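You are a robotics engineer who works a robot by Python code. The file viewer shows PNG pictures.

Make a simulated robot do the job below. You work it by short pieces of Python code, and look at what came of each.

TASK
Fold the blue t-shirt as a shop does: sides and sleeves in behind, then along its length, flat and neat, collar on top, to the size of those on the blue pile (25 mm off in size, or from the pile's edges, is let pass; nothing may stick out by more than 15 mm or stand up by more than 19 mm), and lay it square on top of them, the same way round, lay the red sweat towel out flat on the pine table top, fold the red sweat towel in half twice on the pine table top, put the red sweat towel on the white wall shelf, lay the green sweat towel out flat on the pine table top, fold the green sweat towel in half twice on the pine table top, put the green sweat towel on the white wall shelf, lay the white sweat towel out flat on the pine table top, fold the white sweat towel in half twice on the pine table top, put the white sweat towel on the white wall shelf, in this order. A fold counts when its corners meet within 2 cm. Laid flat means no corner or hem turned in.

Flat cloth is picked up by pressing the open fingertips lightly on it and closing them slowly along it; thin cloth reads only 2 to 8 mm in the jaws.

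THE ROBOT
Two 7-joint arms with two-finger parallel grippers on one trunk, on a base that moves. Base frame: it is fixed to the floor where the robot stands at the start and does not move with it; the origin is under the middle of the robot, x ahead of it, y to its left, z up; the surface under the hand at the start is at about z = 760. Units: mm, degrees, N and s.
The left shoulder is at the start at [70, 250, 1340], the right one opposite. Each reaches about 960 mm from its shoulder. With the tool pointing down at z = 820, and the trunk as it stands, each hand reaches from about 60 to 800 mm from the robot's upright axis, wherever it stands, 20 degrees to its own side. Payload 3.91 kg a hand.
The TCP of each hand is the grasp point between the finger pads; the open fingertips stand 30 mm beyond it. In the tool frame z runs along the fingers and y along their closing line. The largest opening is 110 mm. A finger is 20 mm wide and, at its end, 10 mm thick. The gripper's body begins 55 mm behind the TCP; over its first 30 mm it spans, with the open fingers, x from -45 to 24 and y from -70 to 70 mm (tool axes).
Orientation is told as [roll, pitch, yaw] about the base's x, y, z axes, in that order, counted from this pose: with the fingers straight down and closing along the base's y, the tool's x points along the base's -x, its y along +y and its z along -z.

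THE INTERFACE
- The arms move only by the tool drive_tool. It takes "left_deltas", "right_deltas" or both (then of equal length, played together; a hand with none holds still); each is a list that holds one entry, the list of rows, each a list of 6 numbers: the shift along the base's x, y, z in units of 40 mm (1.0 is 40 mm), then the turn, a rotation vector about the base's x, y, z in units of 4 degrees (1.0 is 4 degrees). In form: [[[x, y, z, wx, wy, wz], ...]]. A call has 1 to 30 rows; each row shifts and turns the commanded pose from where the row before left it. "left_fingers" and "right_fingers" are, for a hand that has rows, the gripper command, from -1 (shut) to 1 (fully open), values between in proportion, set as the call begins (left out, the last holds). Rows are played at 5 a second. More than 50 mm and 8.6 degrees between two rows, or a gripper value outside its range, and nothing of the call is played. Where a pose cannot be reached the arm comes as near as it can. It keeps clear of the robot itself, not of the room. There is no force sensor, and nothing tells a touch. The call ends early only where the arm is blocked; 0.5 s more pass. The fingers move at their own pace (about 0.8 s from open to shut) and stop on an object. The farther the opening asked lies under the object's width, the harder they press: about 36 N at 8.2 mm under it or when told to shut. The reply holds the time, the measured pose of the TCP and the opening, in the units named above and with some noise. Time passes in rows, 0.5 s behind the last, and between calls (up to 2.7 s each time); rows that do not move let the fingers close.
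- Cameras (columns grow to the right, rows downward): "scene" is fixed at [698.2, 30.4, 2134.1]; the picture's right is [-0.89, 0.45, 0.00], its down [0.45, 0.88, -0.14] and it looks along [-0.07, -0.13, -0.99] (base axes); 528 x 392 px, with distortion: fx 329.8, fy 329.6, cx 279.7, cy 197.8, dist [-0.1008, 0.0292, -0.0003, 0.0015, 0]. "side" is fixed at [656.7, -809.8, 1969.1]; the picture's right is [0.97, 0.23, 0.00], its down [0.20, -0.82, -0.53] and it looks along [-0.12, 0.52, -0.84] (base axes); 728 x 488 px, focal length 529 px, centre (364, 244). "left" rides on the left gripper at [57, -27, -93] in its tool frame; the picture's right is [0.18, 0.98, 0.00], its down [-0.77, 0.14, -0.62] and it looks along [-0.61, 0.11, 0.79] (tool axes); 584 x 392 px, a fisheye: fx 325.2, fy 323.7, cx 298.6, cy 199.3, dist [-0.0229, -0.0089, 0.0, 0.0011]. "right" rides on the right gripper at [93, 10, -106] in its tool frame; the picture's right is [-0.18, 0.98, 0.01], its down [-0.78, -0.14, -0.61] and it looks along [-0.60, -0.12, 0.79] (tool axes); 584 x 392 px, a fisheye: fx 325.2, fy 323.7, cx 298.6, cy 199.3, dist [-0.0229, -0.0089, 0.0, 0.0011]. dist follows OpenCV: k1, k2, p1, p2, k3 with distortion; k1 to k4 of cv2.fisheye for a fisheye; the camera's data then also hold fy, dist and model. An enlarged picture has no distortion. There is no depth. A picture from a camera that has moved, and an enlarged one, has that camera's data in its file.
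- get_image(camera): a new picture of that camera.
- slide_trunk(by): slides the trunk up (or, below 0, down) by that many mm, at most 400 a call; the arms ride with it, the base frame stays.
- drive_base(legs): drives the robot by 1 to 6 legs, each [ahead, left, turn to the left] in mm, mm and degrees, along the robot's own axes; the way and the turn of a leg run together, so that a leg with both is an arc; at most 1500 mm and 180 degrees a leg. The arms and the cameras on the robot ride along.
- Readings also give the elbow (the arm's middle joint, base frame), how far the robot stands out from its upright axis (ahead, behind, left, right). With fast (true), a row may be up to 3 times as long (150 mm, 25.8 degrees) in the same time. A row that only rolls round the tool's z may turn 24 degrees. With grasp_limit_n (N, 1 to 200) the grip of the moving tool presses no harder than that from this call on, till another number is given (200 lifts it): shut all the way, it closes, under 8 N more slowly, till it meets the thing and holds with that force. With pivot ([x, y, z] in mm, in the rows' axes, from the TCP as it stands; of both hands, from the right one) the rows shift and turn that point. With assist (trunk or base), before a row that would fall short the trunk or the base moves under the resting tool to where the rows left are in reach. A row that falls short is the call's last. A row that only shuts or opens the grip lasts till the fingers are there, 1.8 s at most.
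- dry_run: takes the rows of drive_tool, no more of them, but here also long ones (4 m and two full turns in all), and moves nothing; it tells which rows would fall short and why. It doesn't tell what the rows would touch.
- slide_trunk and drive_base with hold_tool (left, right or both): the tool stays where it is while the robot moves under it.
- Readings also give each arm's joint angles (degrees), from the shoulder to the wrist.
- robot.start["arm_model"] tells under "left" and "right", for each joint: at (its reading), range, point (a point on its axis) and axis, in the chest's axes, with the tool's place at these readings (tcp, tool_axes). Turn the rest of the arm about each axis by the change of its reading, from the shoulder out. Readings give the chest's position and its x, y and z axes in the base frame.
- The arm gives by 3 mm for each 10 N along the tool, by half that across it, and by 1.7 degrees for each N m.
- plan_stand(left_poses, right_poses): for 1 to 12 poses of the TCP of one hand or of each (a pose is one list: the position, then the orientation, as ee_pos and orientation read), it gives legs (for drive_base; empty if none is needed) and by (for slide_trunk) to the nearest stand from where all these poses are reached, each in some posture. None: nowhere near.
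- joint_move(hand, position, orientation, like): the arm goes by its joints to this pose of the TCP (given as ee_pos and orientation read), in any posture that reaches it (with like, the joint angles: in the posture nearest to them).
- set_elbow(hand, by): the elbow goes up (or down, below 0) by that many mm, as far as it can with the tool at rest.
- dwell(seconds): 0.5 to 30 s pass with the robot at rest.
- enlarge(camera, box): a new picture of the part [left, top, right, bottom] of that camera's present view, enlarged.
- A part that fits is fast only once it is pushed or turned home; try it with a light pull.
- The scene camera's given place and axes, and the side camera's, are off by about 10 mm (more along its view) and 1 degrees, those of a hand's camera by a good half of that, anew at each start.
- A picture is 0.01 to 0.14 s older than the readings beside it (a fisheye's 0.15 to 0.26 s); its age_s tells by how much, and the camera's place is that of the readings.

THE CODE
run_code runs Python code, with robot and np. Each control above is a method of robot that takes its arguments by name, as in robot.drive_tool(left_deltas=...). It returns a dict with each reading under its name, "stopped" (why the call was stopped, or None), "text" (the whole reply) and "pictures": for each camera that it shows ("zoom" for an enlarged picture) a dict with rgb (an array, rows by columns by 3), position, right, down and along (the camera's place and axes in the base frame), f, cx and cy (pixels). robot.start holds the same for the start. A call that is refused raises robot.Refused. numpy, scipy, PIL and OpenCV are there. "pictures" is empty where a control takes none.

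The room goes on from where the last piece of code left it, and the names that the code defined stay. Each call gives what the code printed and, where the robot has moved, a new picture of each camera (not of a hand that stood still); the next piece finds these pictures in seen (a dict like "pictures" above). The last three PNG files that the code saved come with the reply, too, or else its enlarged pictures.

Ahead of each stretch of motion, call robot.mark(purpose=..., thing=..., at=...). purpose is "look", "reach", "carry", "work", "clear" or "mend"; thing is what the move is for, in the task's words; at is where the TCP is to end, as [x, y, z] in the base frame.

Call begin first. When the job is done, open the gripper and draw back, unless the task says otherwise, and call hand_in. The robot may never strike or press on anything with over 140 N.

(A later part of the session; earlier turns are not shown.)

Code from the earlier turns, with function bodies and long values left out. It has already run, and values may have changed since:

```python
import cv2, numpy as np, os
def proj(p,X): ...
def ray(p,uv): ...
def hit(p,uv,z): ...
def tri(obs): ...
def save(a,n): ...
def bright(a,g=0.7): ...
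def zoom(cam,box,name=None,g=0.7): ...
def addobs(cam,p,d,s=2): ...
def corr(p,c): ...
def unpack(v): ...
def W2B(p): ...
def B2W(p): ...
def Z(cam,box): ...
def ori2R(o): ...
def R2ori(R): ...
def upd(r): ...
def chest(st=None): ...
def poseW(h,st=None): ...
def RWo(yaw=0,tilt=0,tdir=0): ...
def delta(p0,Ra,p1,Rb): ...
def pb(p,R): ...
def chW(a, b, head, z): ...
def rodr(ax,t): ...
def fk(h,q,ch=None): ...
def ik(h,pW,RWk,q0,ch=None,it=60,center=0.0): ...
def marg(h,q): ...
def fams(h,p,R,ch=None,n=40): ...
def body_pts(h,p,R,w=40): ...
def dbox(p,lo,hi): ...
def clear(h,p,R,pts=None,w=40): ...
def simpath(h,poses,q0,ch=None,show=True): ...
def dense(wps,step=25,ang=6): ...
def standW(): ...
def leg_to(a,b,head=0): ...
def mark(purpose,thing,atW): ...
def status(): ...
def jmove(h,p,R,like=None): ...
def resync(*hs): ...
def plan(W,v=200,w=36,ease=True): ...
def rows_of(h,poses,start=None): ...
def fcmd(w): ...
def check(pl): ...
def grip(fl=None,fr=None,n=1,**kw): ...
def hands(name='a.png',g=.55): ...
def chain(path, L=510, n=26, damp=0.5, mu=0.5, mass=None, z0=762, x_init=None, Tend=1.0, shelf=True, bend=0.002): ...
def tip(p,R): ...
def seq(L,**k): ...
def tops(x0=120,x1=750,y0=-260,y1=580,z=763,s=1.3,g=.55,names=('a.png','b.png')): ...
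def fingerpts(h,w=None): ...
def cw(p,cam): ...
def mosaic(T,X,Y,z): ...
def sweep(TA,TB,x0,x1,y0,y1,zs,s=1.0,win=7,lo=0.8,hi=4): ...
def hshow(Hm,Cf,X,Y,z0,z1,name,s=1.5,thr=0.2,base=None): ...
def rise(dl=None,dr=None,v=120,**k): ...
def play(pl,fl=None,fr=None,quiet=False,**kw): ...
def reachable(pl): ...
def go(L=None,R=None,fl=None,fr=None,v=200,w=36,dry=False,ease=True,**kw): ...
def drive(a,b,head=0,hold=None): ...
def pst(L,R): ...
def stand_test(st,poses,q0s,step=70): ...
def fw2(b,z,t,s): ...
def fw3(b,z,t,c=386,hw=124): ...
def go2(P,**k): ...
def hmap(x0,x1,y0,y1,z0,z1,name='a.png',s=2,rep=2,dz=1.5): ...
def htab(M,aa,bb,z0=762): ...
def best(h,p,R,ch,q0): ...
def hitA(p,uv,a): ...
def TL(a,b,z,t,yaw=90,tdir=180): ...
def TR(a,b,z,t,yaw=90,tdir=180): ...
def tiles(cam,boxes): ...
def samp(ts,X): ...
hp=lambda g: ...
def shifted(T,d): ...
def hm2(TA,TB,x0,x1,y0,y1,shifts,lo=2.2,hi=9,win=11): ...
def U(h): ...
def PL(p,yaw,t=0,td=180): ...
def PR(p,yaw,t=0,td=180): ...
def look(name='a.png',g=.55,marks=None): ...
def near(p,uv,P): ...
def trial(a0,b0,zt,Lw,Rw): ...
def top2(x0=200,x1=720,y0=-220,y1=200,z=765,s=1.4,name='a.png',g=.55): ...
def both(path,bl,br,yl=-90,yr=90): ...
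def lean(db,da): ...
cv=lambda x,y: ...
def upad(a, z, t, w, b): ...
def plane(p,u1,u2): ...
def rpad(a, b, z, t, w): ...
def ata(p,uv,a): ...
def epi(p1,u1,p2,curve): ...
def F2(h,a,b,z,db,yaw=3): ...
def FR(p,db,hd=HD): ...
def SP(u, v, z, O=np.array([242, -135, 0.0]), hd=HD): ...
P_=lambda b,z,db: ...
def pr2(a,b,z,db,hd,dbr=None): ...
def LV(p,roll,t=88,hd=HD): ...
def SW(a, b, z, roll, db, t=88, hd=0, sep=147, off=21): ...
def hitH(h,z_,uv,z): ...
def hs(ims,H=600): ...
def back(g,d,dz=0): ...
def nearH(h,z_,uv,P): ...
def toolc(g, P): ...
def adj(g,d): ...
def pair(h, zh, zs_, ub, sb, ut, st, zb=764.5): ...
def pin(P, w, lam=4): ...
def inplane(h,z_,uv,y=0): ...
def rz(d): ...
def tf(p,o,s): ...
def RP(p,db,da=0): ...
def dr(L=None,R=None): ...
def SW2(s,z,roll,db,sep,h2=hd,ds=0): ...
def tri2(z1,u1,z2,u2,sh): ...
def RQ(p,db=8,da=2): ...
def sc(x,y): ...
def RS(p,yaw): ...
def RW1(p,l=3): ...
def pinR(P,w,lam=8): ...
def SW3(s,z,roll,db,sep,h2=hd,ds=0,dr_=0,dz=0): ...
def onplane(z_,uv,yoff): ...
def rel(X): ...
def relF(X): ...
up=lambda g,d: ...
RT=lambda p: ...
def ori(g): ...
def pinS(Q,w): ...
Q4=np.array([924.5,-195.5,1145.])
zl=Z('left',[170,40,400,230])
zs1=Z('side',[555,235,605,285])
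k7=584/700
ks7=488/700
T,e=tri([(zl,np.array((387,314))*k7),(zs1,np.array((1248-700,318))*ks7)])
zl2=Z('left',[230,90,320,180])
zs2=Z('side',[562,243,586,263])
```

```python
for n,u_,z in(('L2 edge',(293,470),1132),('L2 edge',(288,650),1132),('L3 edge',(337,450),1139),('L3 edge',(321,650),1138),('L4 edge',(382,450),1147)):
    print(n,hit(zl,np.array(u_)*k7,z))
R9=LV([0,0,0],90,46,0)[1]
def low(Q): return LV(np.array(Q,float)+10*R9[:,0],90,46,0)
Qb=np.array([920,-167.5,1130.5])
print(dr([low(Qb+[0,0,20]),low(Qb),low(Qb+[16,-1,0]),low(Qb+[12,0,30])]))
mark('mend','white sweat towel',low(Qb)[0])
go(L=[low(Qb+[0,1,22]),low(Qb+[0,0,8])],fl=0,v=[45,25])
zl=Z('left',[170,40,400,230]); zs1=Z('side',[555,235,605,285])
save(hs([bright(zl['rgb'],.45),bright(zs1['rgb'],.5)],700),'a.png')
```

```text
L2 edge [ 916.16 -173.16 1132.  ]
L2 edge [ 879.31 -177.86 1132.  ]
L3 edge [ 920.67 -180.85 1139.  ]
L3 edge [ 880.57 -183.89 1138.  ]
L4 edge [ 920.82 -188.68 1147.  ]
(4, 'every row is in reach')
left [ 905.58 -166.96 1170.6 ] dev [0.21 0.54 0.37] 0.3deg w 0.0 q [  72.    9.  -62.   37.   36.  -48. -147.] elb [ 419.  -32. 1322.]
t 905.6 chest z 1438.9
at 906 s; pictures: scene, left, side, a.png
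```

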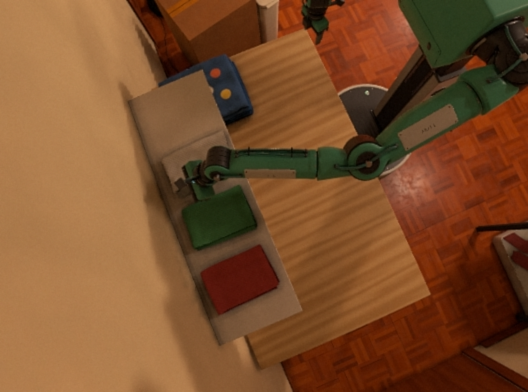

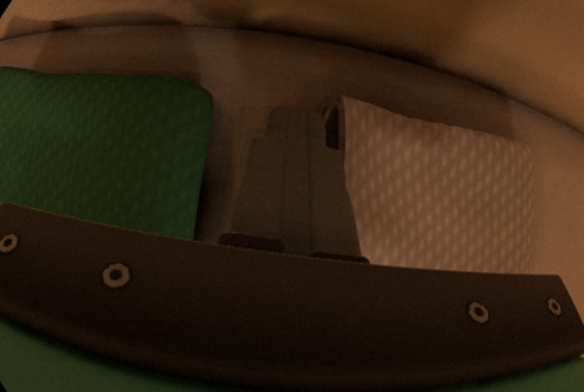

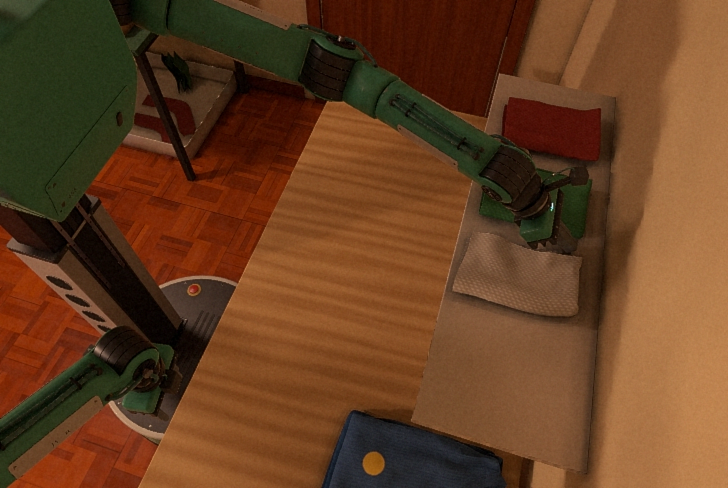

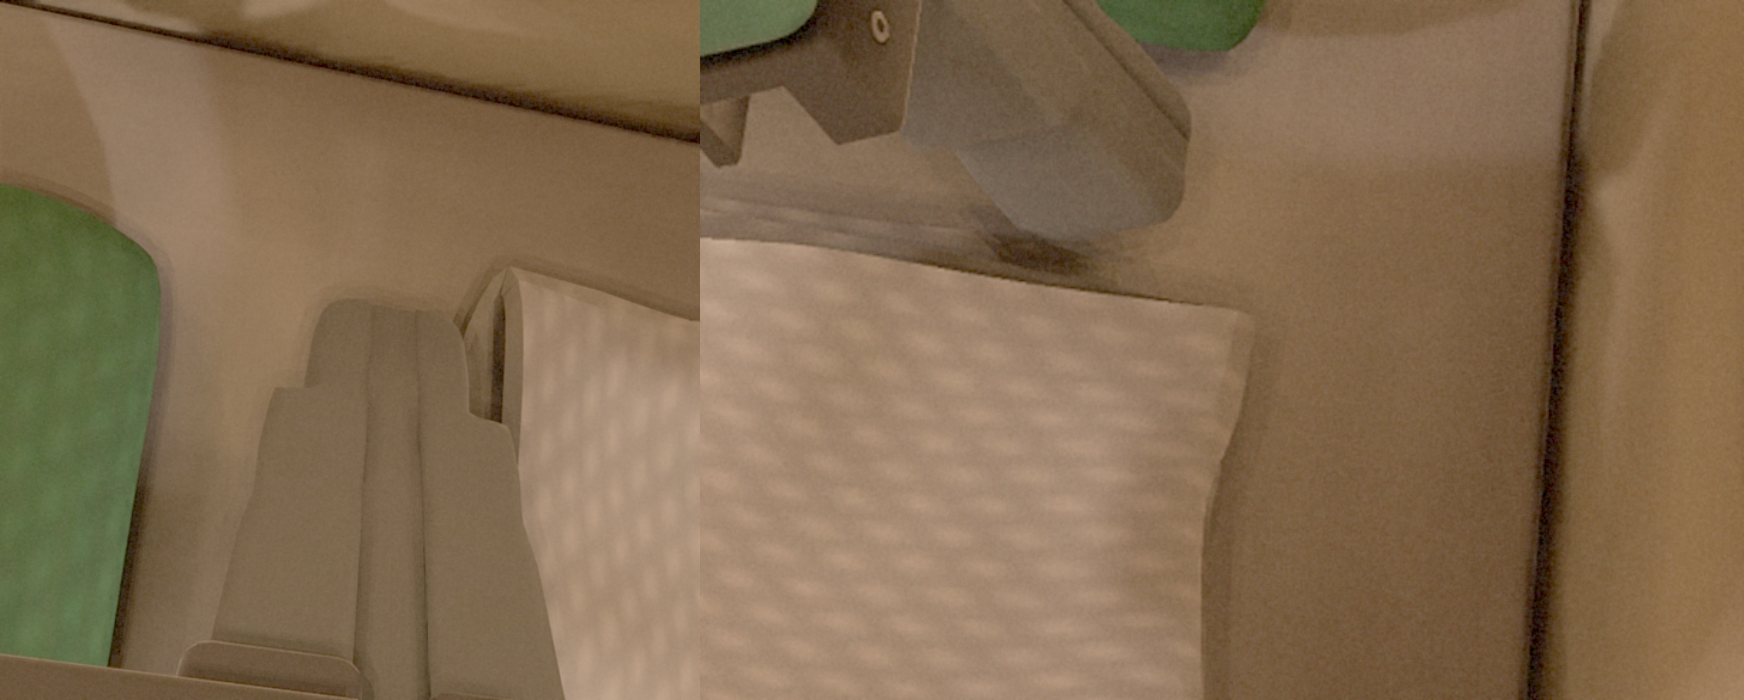

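```python
Qb=np.array([920,-169.8,1130.3])
go(L=[low(Qb)],v=20)
zs0=Z('side',[555,235,605,285])
mark('mend','white sweat towel',low(Qb+[16,-1,0])[0])
go(L=[low(Qb+[16,-1,0])],v=20)
zl=Z('left',[170,40,400,230]); zs1=Z('side',[555,235,605,285])
save(hs([bright(zs0['rgb'],.5),bright(zs1['rgb'],.5)],550),'a.png'); save(bright(zl['rgb'],.45),'b.png')
```

```text
left [ 904.73 -169.32 1162.3 ] dev [-0.64  0.48  0.27] 0.3deg w 0.0 q [  71.    8.  -63.   36.   36.  -47. -147.] elb [ 418.  -35. 1318.]
t 906.7 chest z 1438.9
left [ 921.25 -170.64 1162.5 ] dev [-0.11  0.16  0.47] 0.3deg w 0.0 q [  74.    3.  -62.   24.   39.  -43. -152.] elb [ 424.  -70. 1335.]
t 908.9 chest z 1438.9
at 909 s; pictures: scene, left, side, a.png, b.png
```

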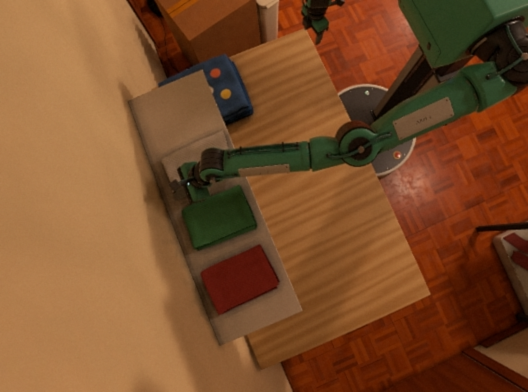

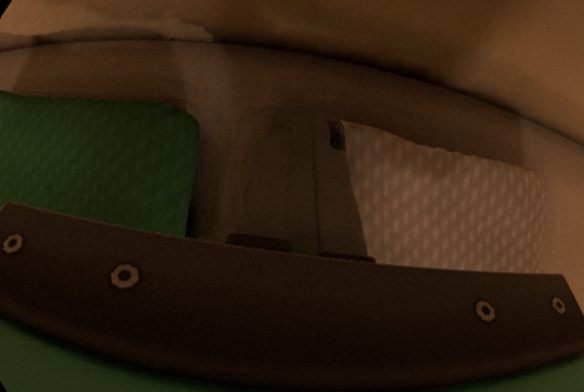

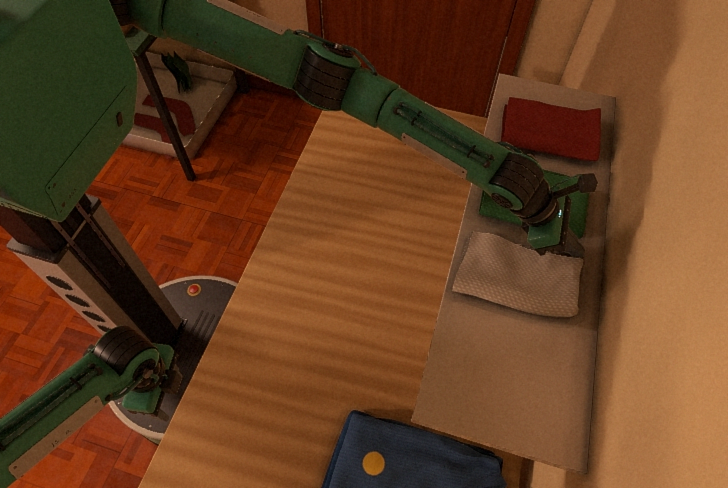

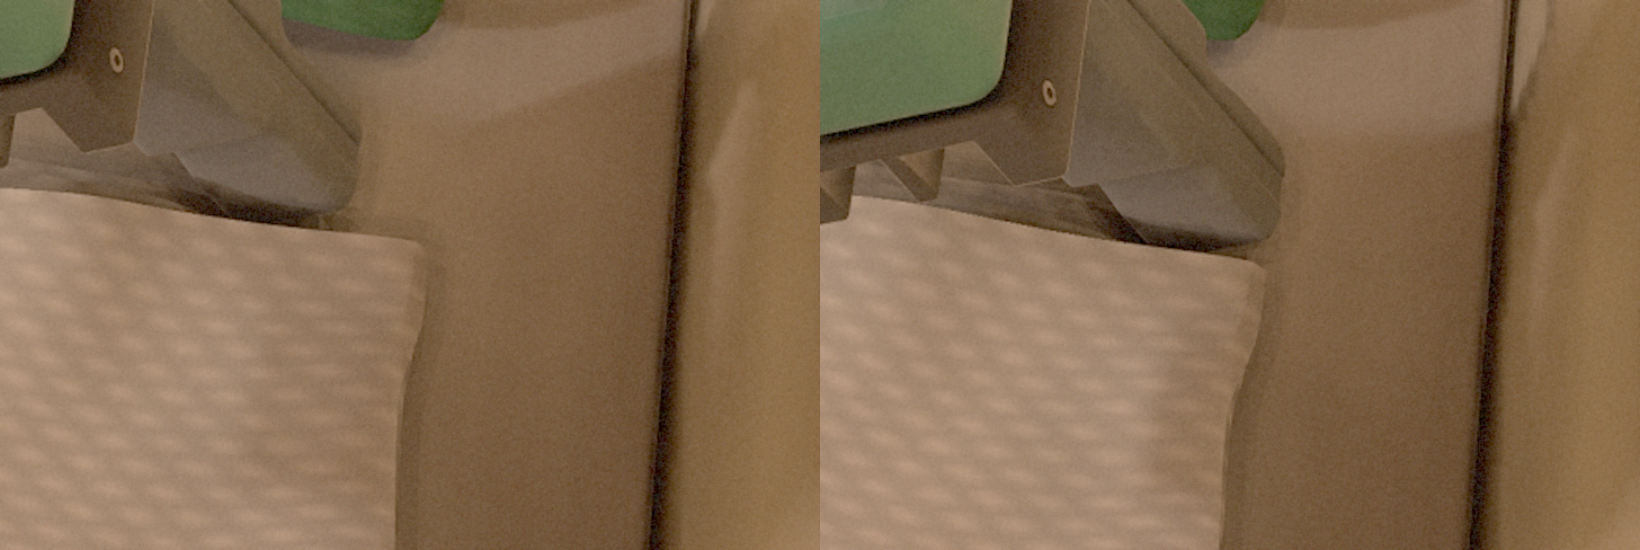

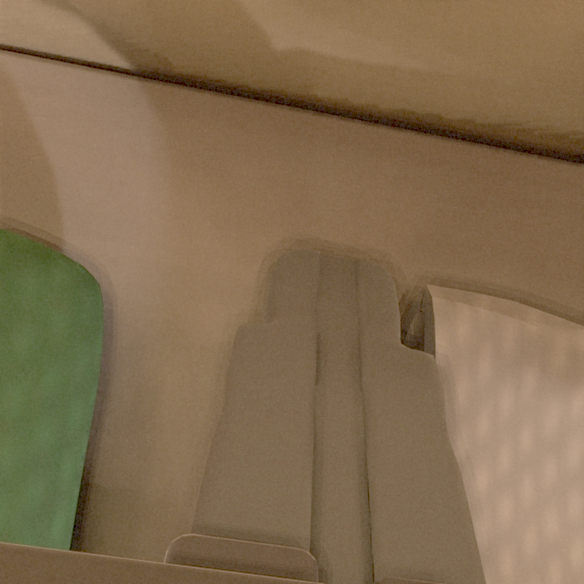

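```python
Qe=Qb+[16,-1,0]
gE=LV([800,-190,1250],70,55,0)
mark('clear','white sweat towel',gE[0])
go(L=[low(Qe+[0,1.5,7]),low(Qe+[-4,7,30]),low(Qe+[-30,5,75]),gE],fl=None,v=[25,70,140,160])
zl=Z('left',[150,0,400,200]); zs1=Z('side',[555,235,605,285]); zc=Z('scene',[160,160,240,205])
save(hs([bright(zl['rgb'],.45),bright(zs1['rgb'],.5)],700),'a.png')
top2(700,1000,-360,-100,z=1130,s=2.4,name='b.png')
```

```text
left [ 774.43 -190.36 1271.2 ] dev [-0.99 -0.36  0.29] 0.2deg w 0.0 q [  64.   25.  -59.   86.   22.  -71. -108.] elb [ 376.   77. 1286.]
t 912.1 chest z 1438.9
at 912 s; pictures: scene, left, side, a.png, b.png
```

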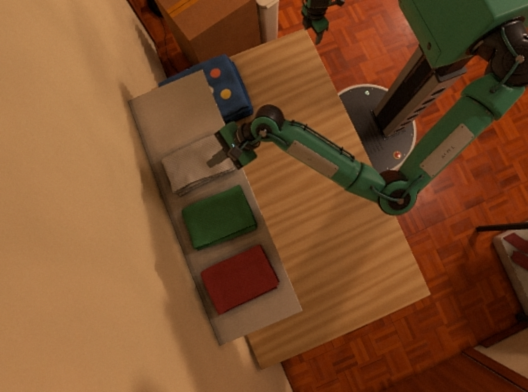

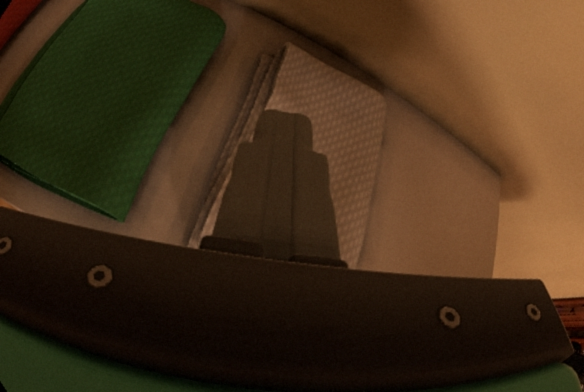

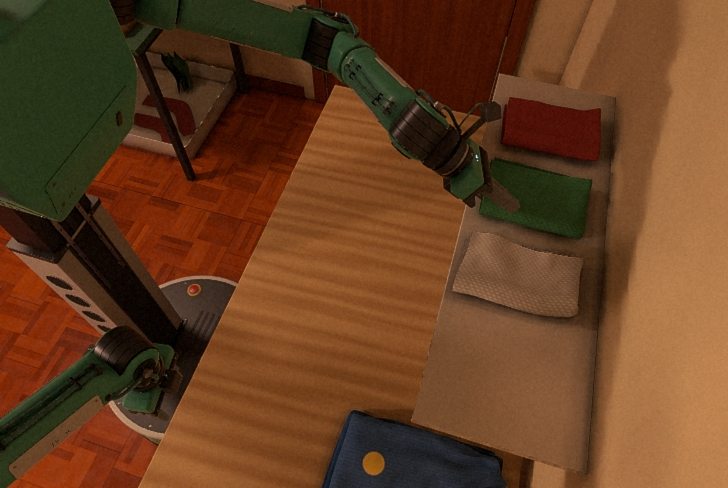

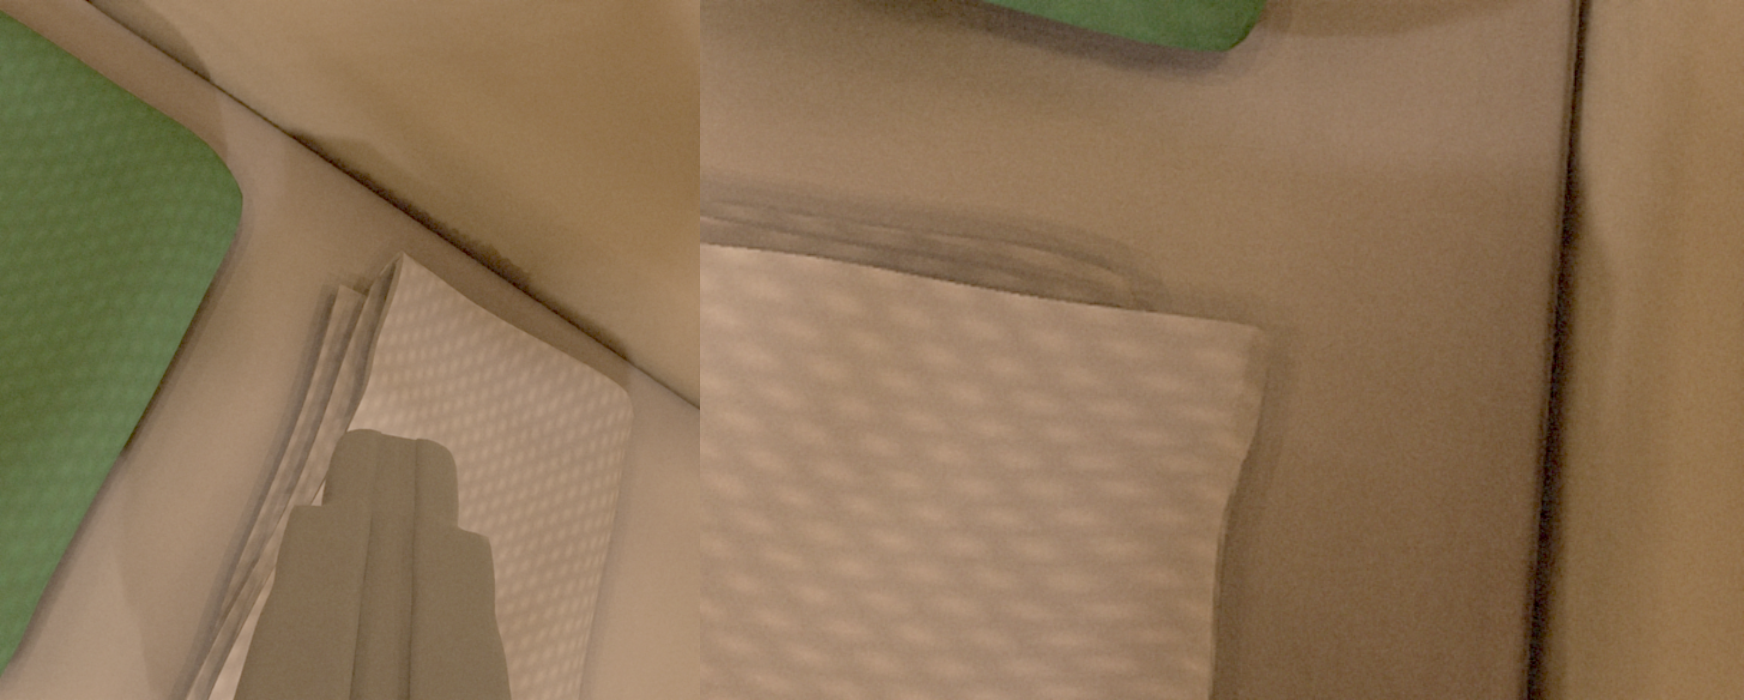

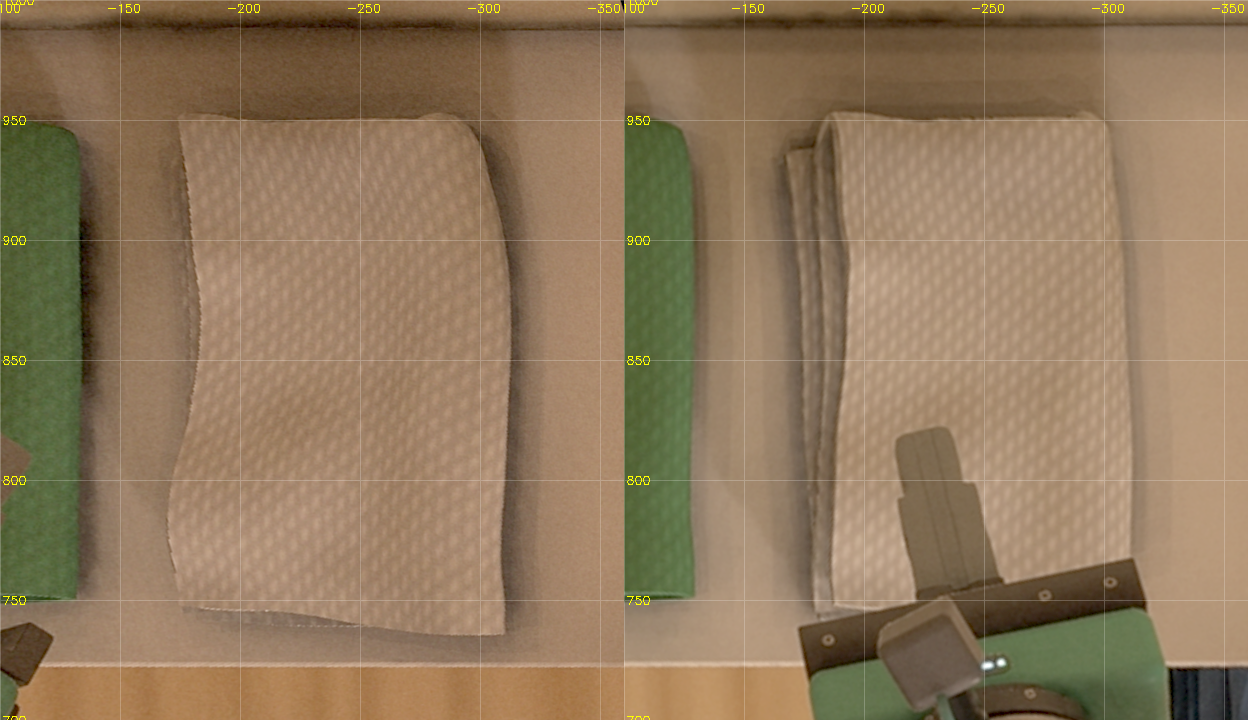

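```python
zc=Z('scene',[160,160,240,205]); zl2=Z('left',[170,120,270,270]); zs2=Z('side',[465,222,535,268])
save(hs([bright(zc['rgb'],.6)],900),'a.png'); save(hs([bright(zl2['rgb'],.45),bright(zs2['rgb'],.5)],700),'b.png')
```

```text
at 912 s; pictures: a.png, b.png
```

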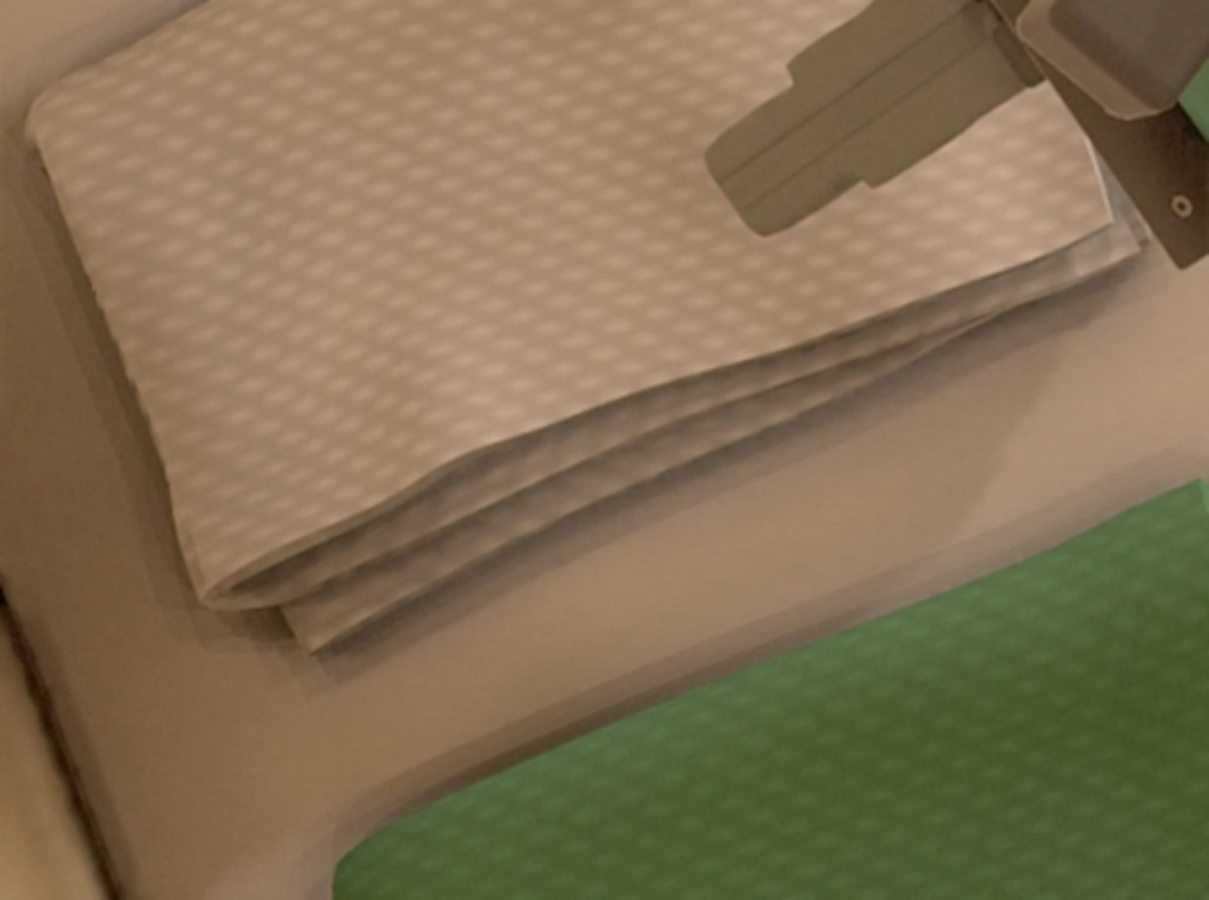

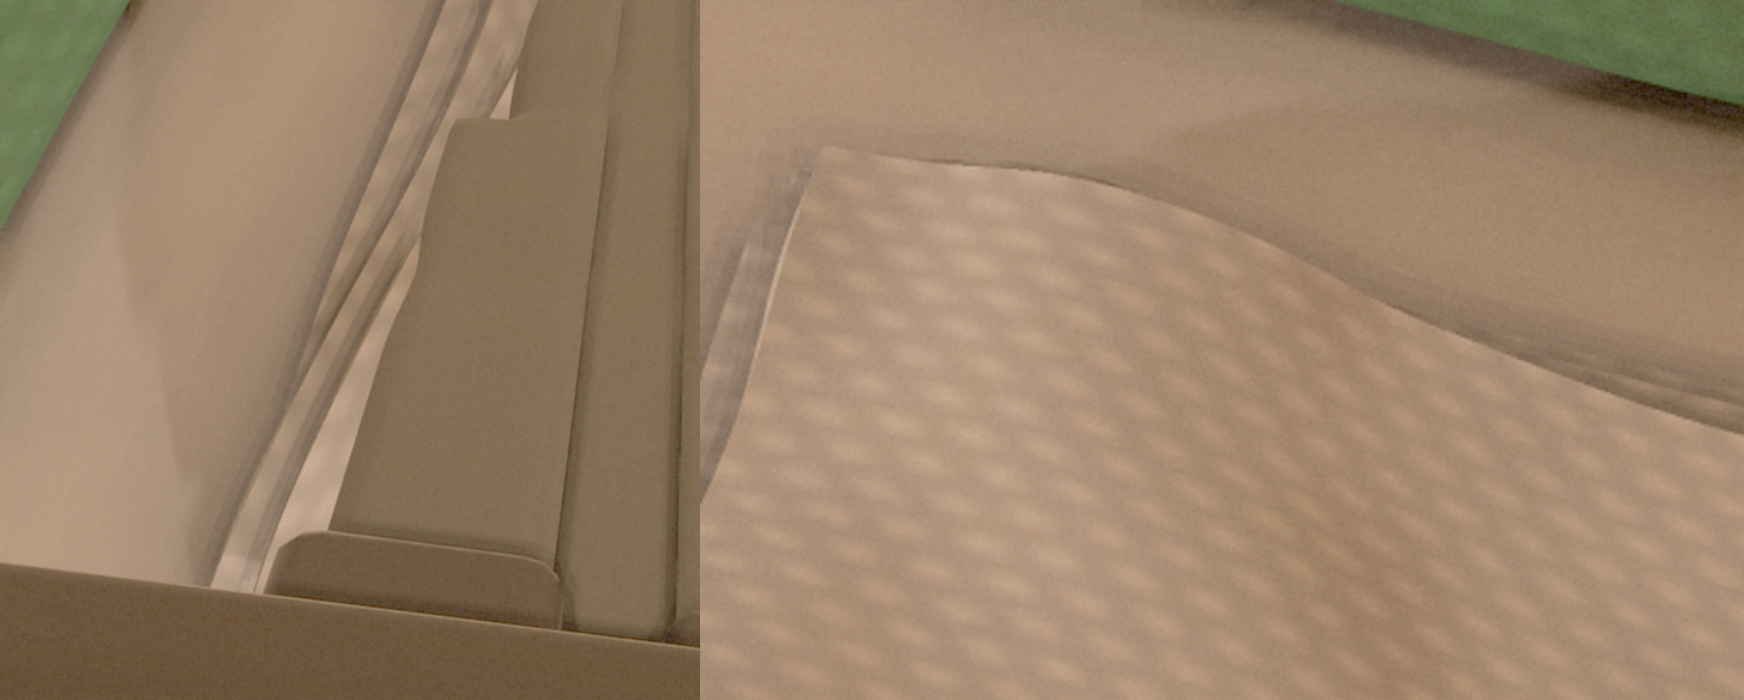

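```python
kc=393/900
S,e=tri([(zc,np.array((315,652))*kc),(zs1,np.array((1126-700,274))*ks7)]); print('lower',S,e)
T,e=tri([(zc,np.array((203,598))*kc),(zs1,np.array((1263-700,330))*ks7)]); print('upper',T,e,T-S)
top2(700,1000,-340,240,z=1132,s=1.5,name='b.png')
```

```text
lower [ 935.42 -167.98 1125.78] [array([ 0.5, -0.1]), array([1.2, 0.2])]
upper [ 948.75 -183.22 1142.54] [array([ 0.7, -0.2]), array([1.9, 0.3])] [ 13.33 -15.23  16.75]
at 912 s; pictures: b.png
```

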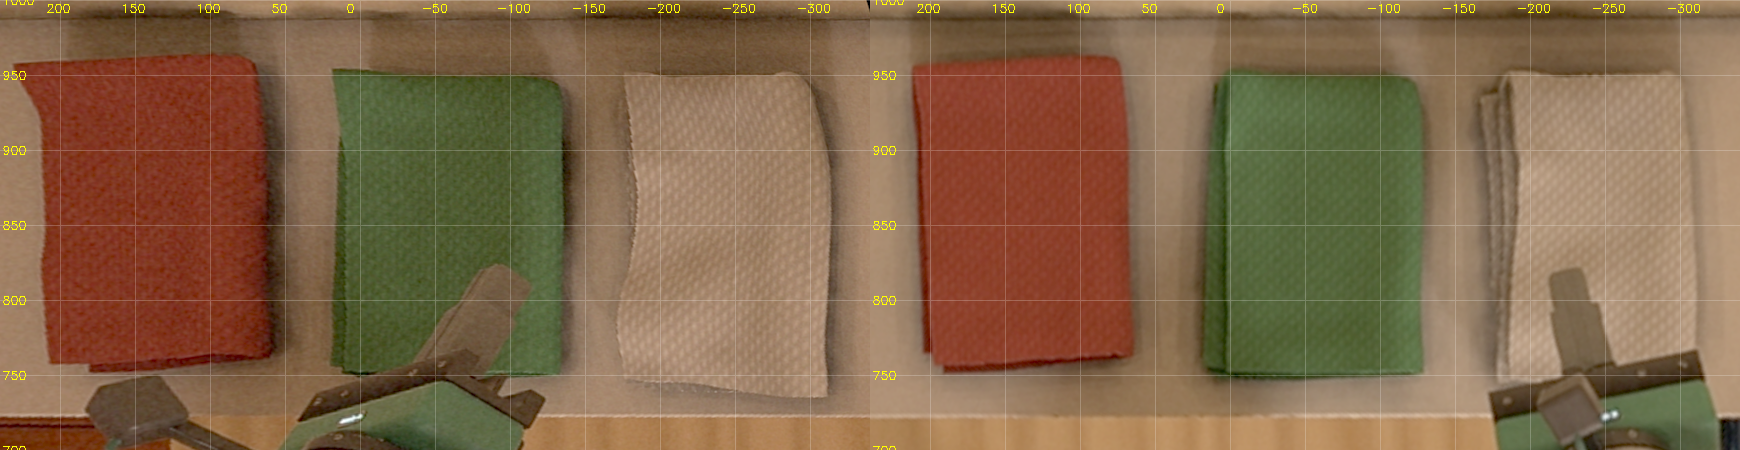

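```python
gV=LV([735,-130,1215],10,66,-32)
print(dr([gV]))
mark('look','white sweat towel',gV[0])
go(L=[gV],fl=30,v=130,w=42)
pl_=cw(robot.get_image(camera='left')['pictures']['left'],'left')
uu=proj(pl_,np.array([[742,-184,1125],[850,-175,1125],[936,-168,1128.]])); print(uu)
x0,y0=uu.min(0)-25; x1,y1=uu.max(0)+25
zl=Z('left',[int(max(x0,0)),int(max(y0,0)),int(min(x1,584)),int(min(y1,392))])
save(hs([bright(zl['rgb'],.45)],900),'a.png')
```

```text
(8, 'every row is in reach')
left [ 711.13 -114.97 1231.2 ] dev [-0.63  0.51  0.3 ] 0.2deg w 30.0 q [ 41.  39. -38.  97.  50. -42. -95.] elb [ 259.  169. 1211.]
t 914.3 chest z 1438.4
[[175.26 154.75]
 [237.64  37.37]
 [280.02 -22.43]]
at 914 s; pictures: scene, left, side, a.png
```

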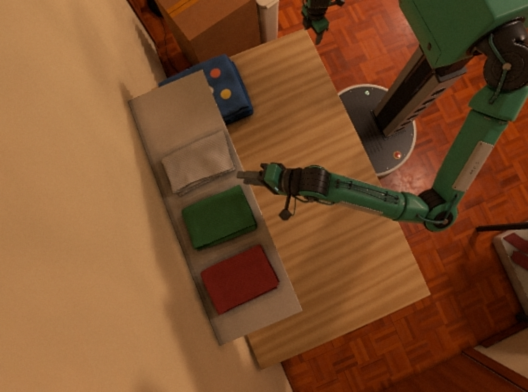

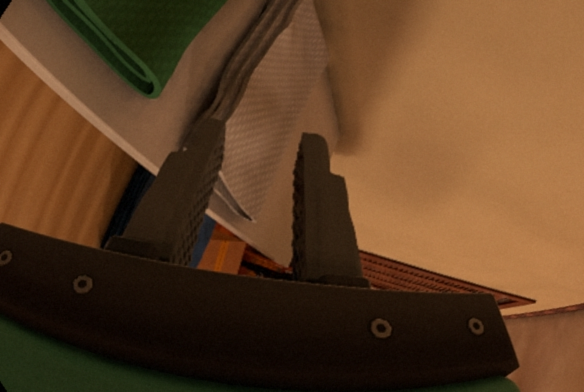

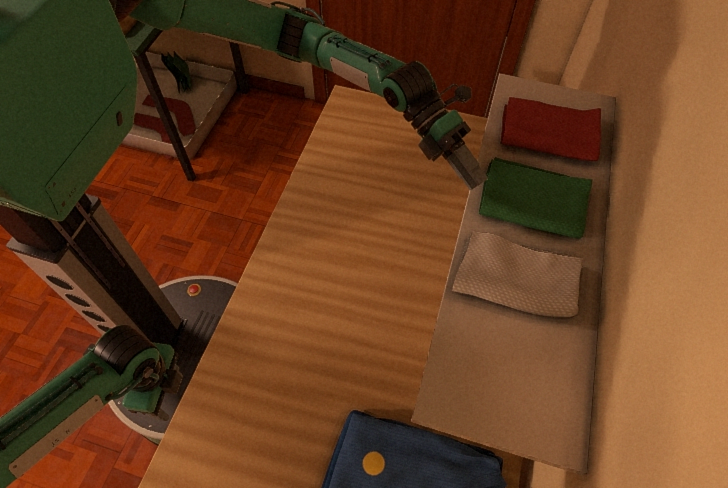

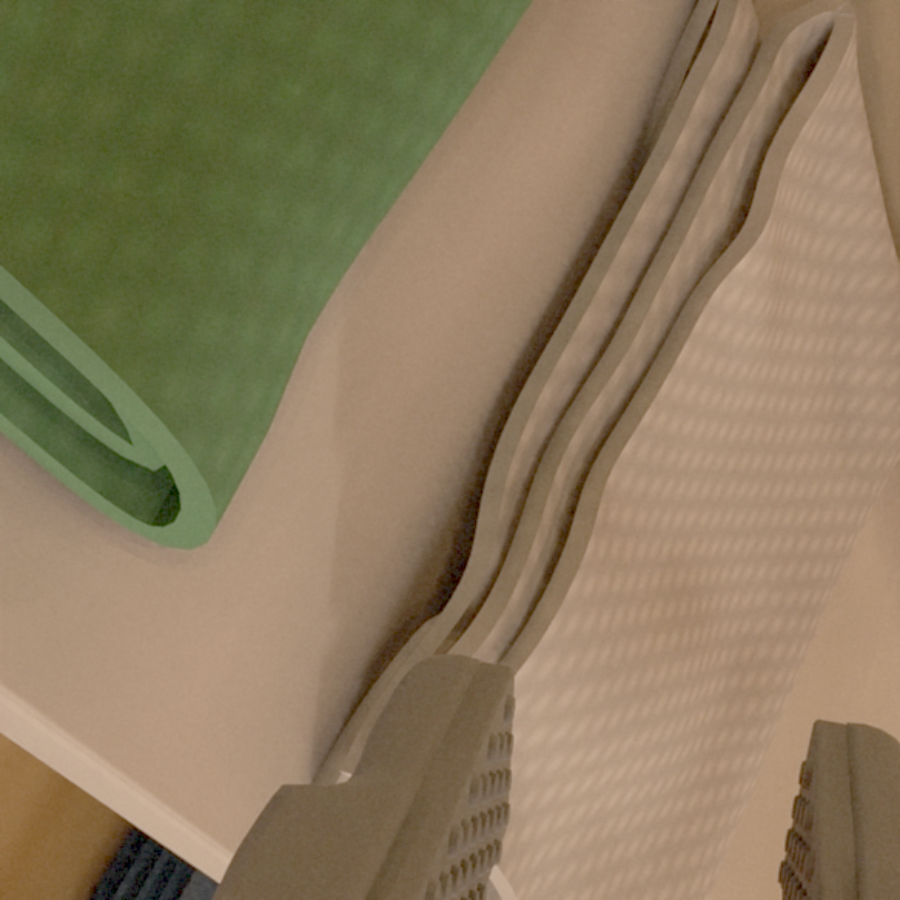

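```python
za=Z('left',[175,75,245,150]); zb=Z('left',[215,0,300,85])
save(hs([bright(za['rgb'],.38),bright(zb['rgb'],.38)],850),'a.png')
k9=584/900
for n,u_,z in(('kink',(440,615),1128),('kink',(440,615),1135),('L1 near',(330,770),1124),('L1 reemerge',(645,155),1122)):
    print(n,hit(zl,np.array(u_)*k9,z))
```

```text
kink [ 785.2  -189.23 1128.  ]
kink [ 780.42 -181.34 1135.  ]
L1 near [ 749.55 -187.92 1124.  ]
L1 reemerge [ 900.03 -185.12 1122.  ]
at 914 s; pictures: a.png
```

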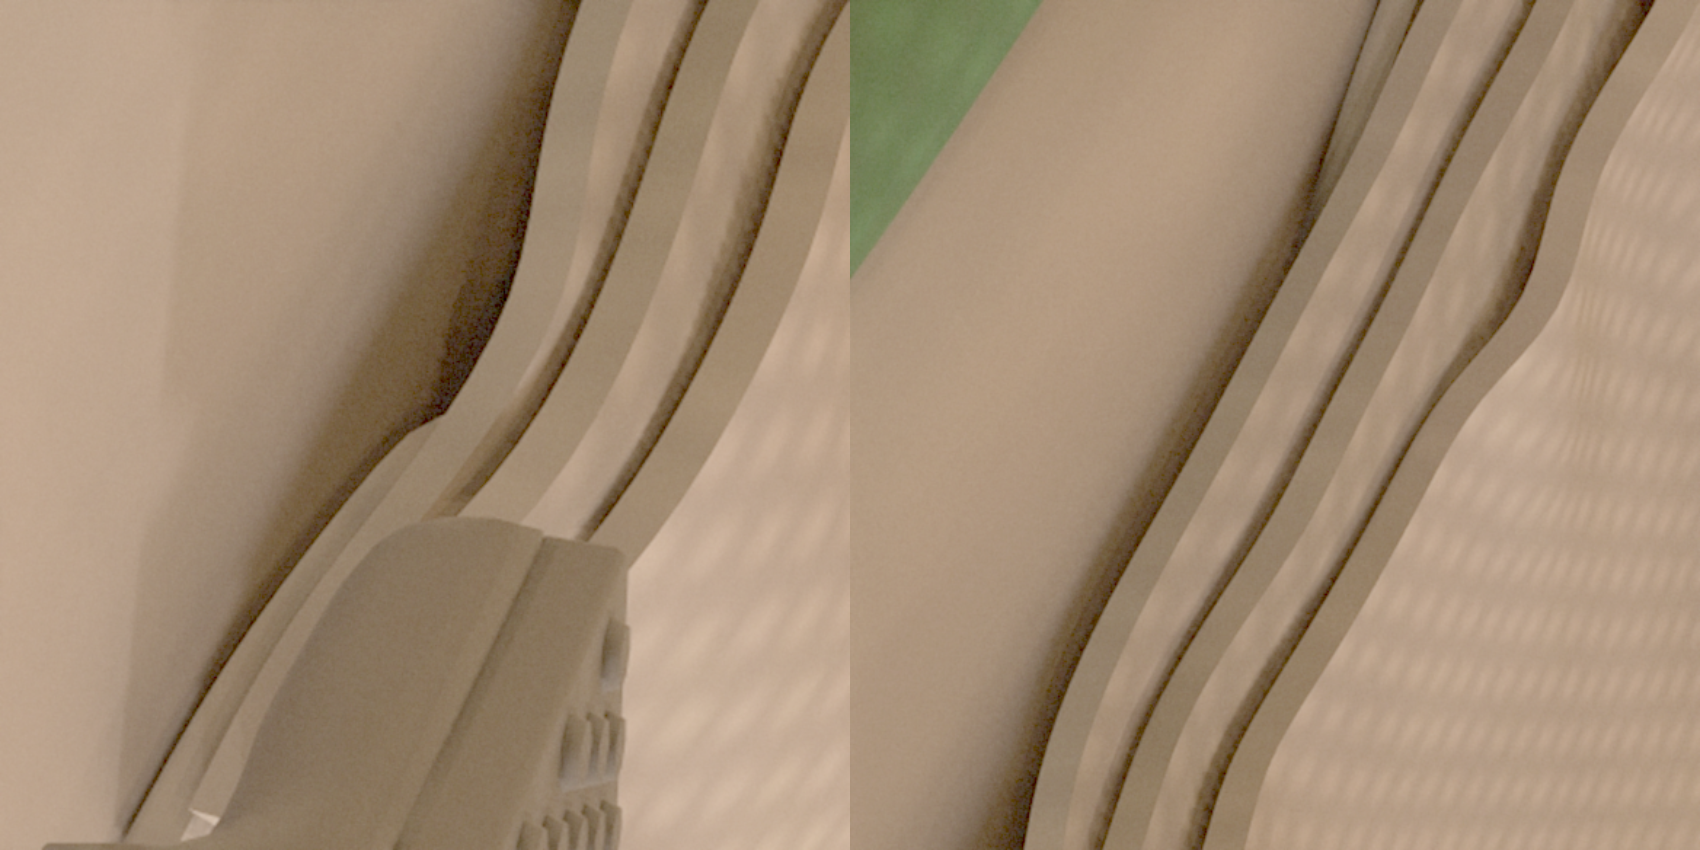

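```python
zc=Z('scene',[190,58,222,84]); zs=Z('side',[398,405,434,432])
save(hs([bright(zc['rgb'],.6),bright(zs['rgb'],.6)],500),'a.png')
zc2=Z('scene',[285,298,317,324]); zs2=Z('side',[482,62,518,89])
save(hs([bright(zc2['rgb'],.6),bright(zs2['rgb'],.6)],500),'b.png')
print(zc['rgb'].shape,zs['rgb'].shape)
```

```text
(393, 528, 3) (488, 728, 3)
at 914 s; pictures: a.png, b.png
```

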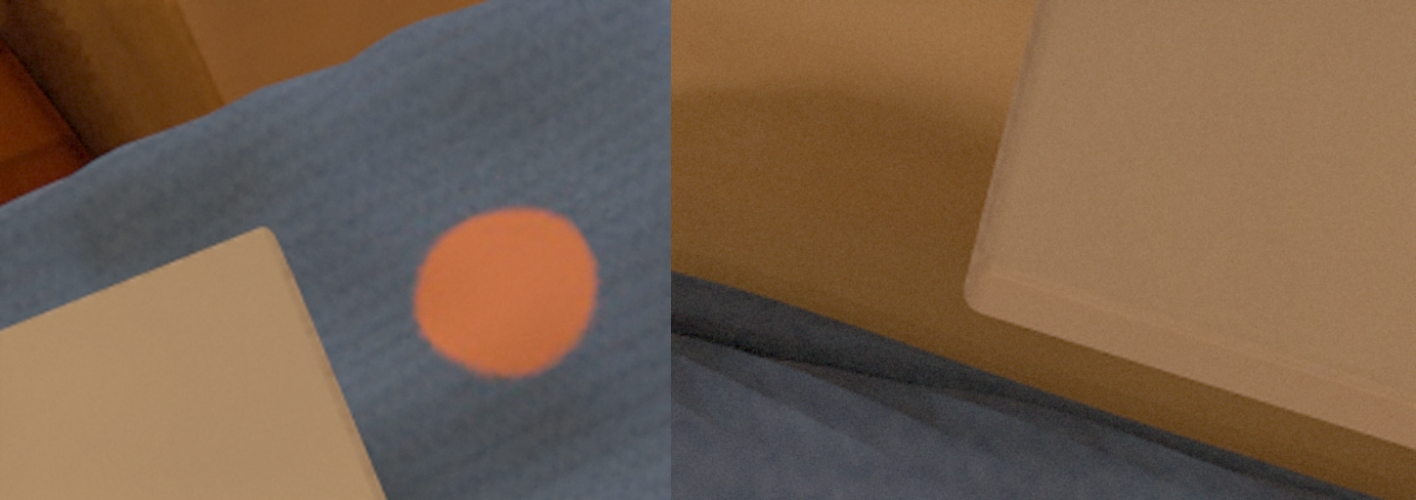

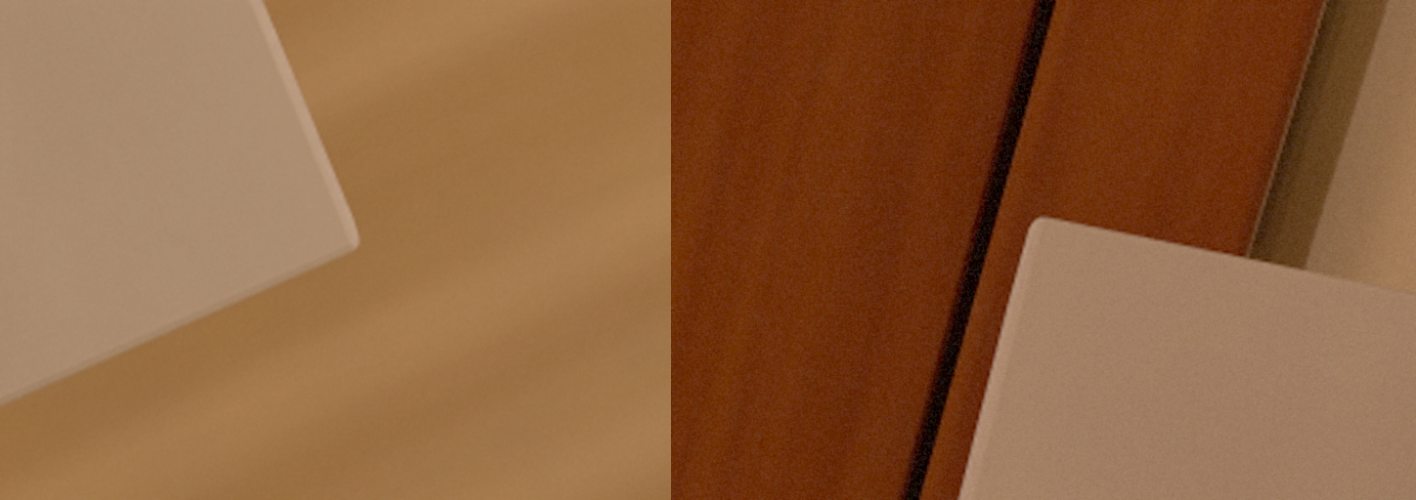

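```python
kc5=393/500; ks5=488/500
print(tri([(zc,np.array((264,229))*kc5),(zs,np.array((978-671,277))*ks5)]))
print(tri([(zc2,np.array((354,241))*kc5),(zs2,np.array((1036-671,219))*ks5)]))
```

```text
(array([ 724.16, -544.62, 1117.61]), [array([ 3.3, -1.3]), array([8.4, 2.5])])
(array([ 723.76,  297.06, 1116.95]), [array([-1.1,  0.5]), array([-1.7, -0.3])])
at 914 s; pictures: none, as the robot has not moved
```

```python
Qb=np.array([920,-169,1127.3])
Lw=[LV([850,-158,1215],65,53,-10),low(Qb+[-6,2,38]),low(Qb+[0,0,12]),low(Qb)]
print(dr(Lw+[low(Qb+[18,0,0])]))
mark('mend','white sweat towel',low(Qb+[18,0,0])[0])
go(L=Lw,fl=0,v=[150,120,60,25],w=42)
zs0=Z('side',[555,235,605,285])
go(L=[low(Qb+[9,0,0])],v=20)
zs1=Z('side',[555,235,605,285]); zs2=Z('side',[465,222,535,268])
save(hs([bright(zs0['rgb'],.5),bright(zs1['rgb'],.5)],550),'a.png'); save(hs([bright(zs2['rgb'],.5)],700),'b.png')
```

```text
(11, 'every row is in reach')
left [ 905.18 -168.59 1159.8 ] dev [-0.18  0.41  0.77] 0.1deg w 0.0 q [  72.    9.  -66.   36.   39.  -46. -146.] elb [ 419.  -33. 1322.]
t 918.1 chest z 1438.4
left [ 914.22 -168.8  1159.7 ] dev [-0.15  0.2   0.67] 0.2deg w 0.0 q [  73.    6.  -65.   30.   40.  -44. -149.] elb [ 422.  -51. 1329.]
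t 919.2 chest z 1438.4
at 919 s; pictures: scene, left, side, a.png, b.png
```

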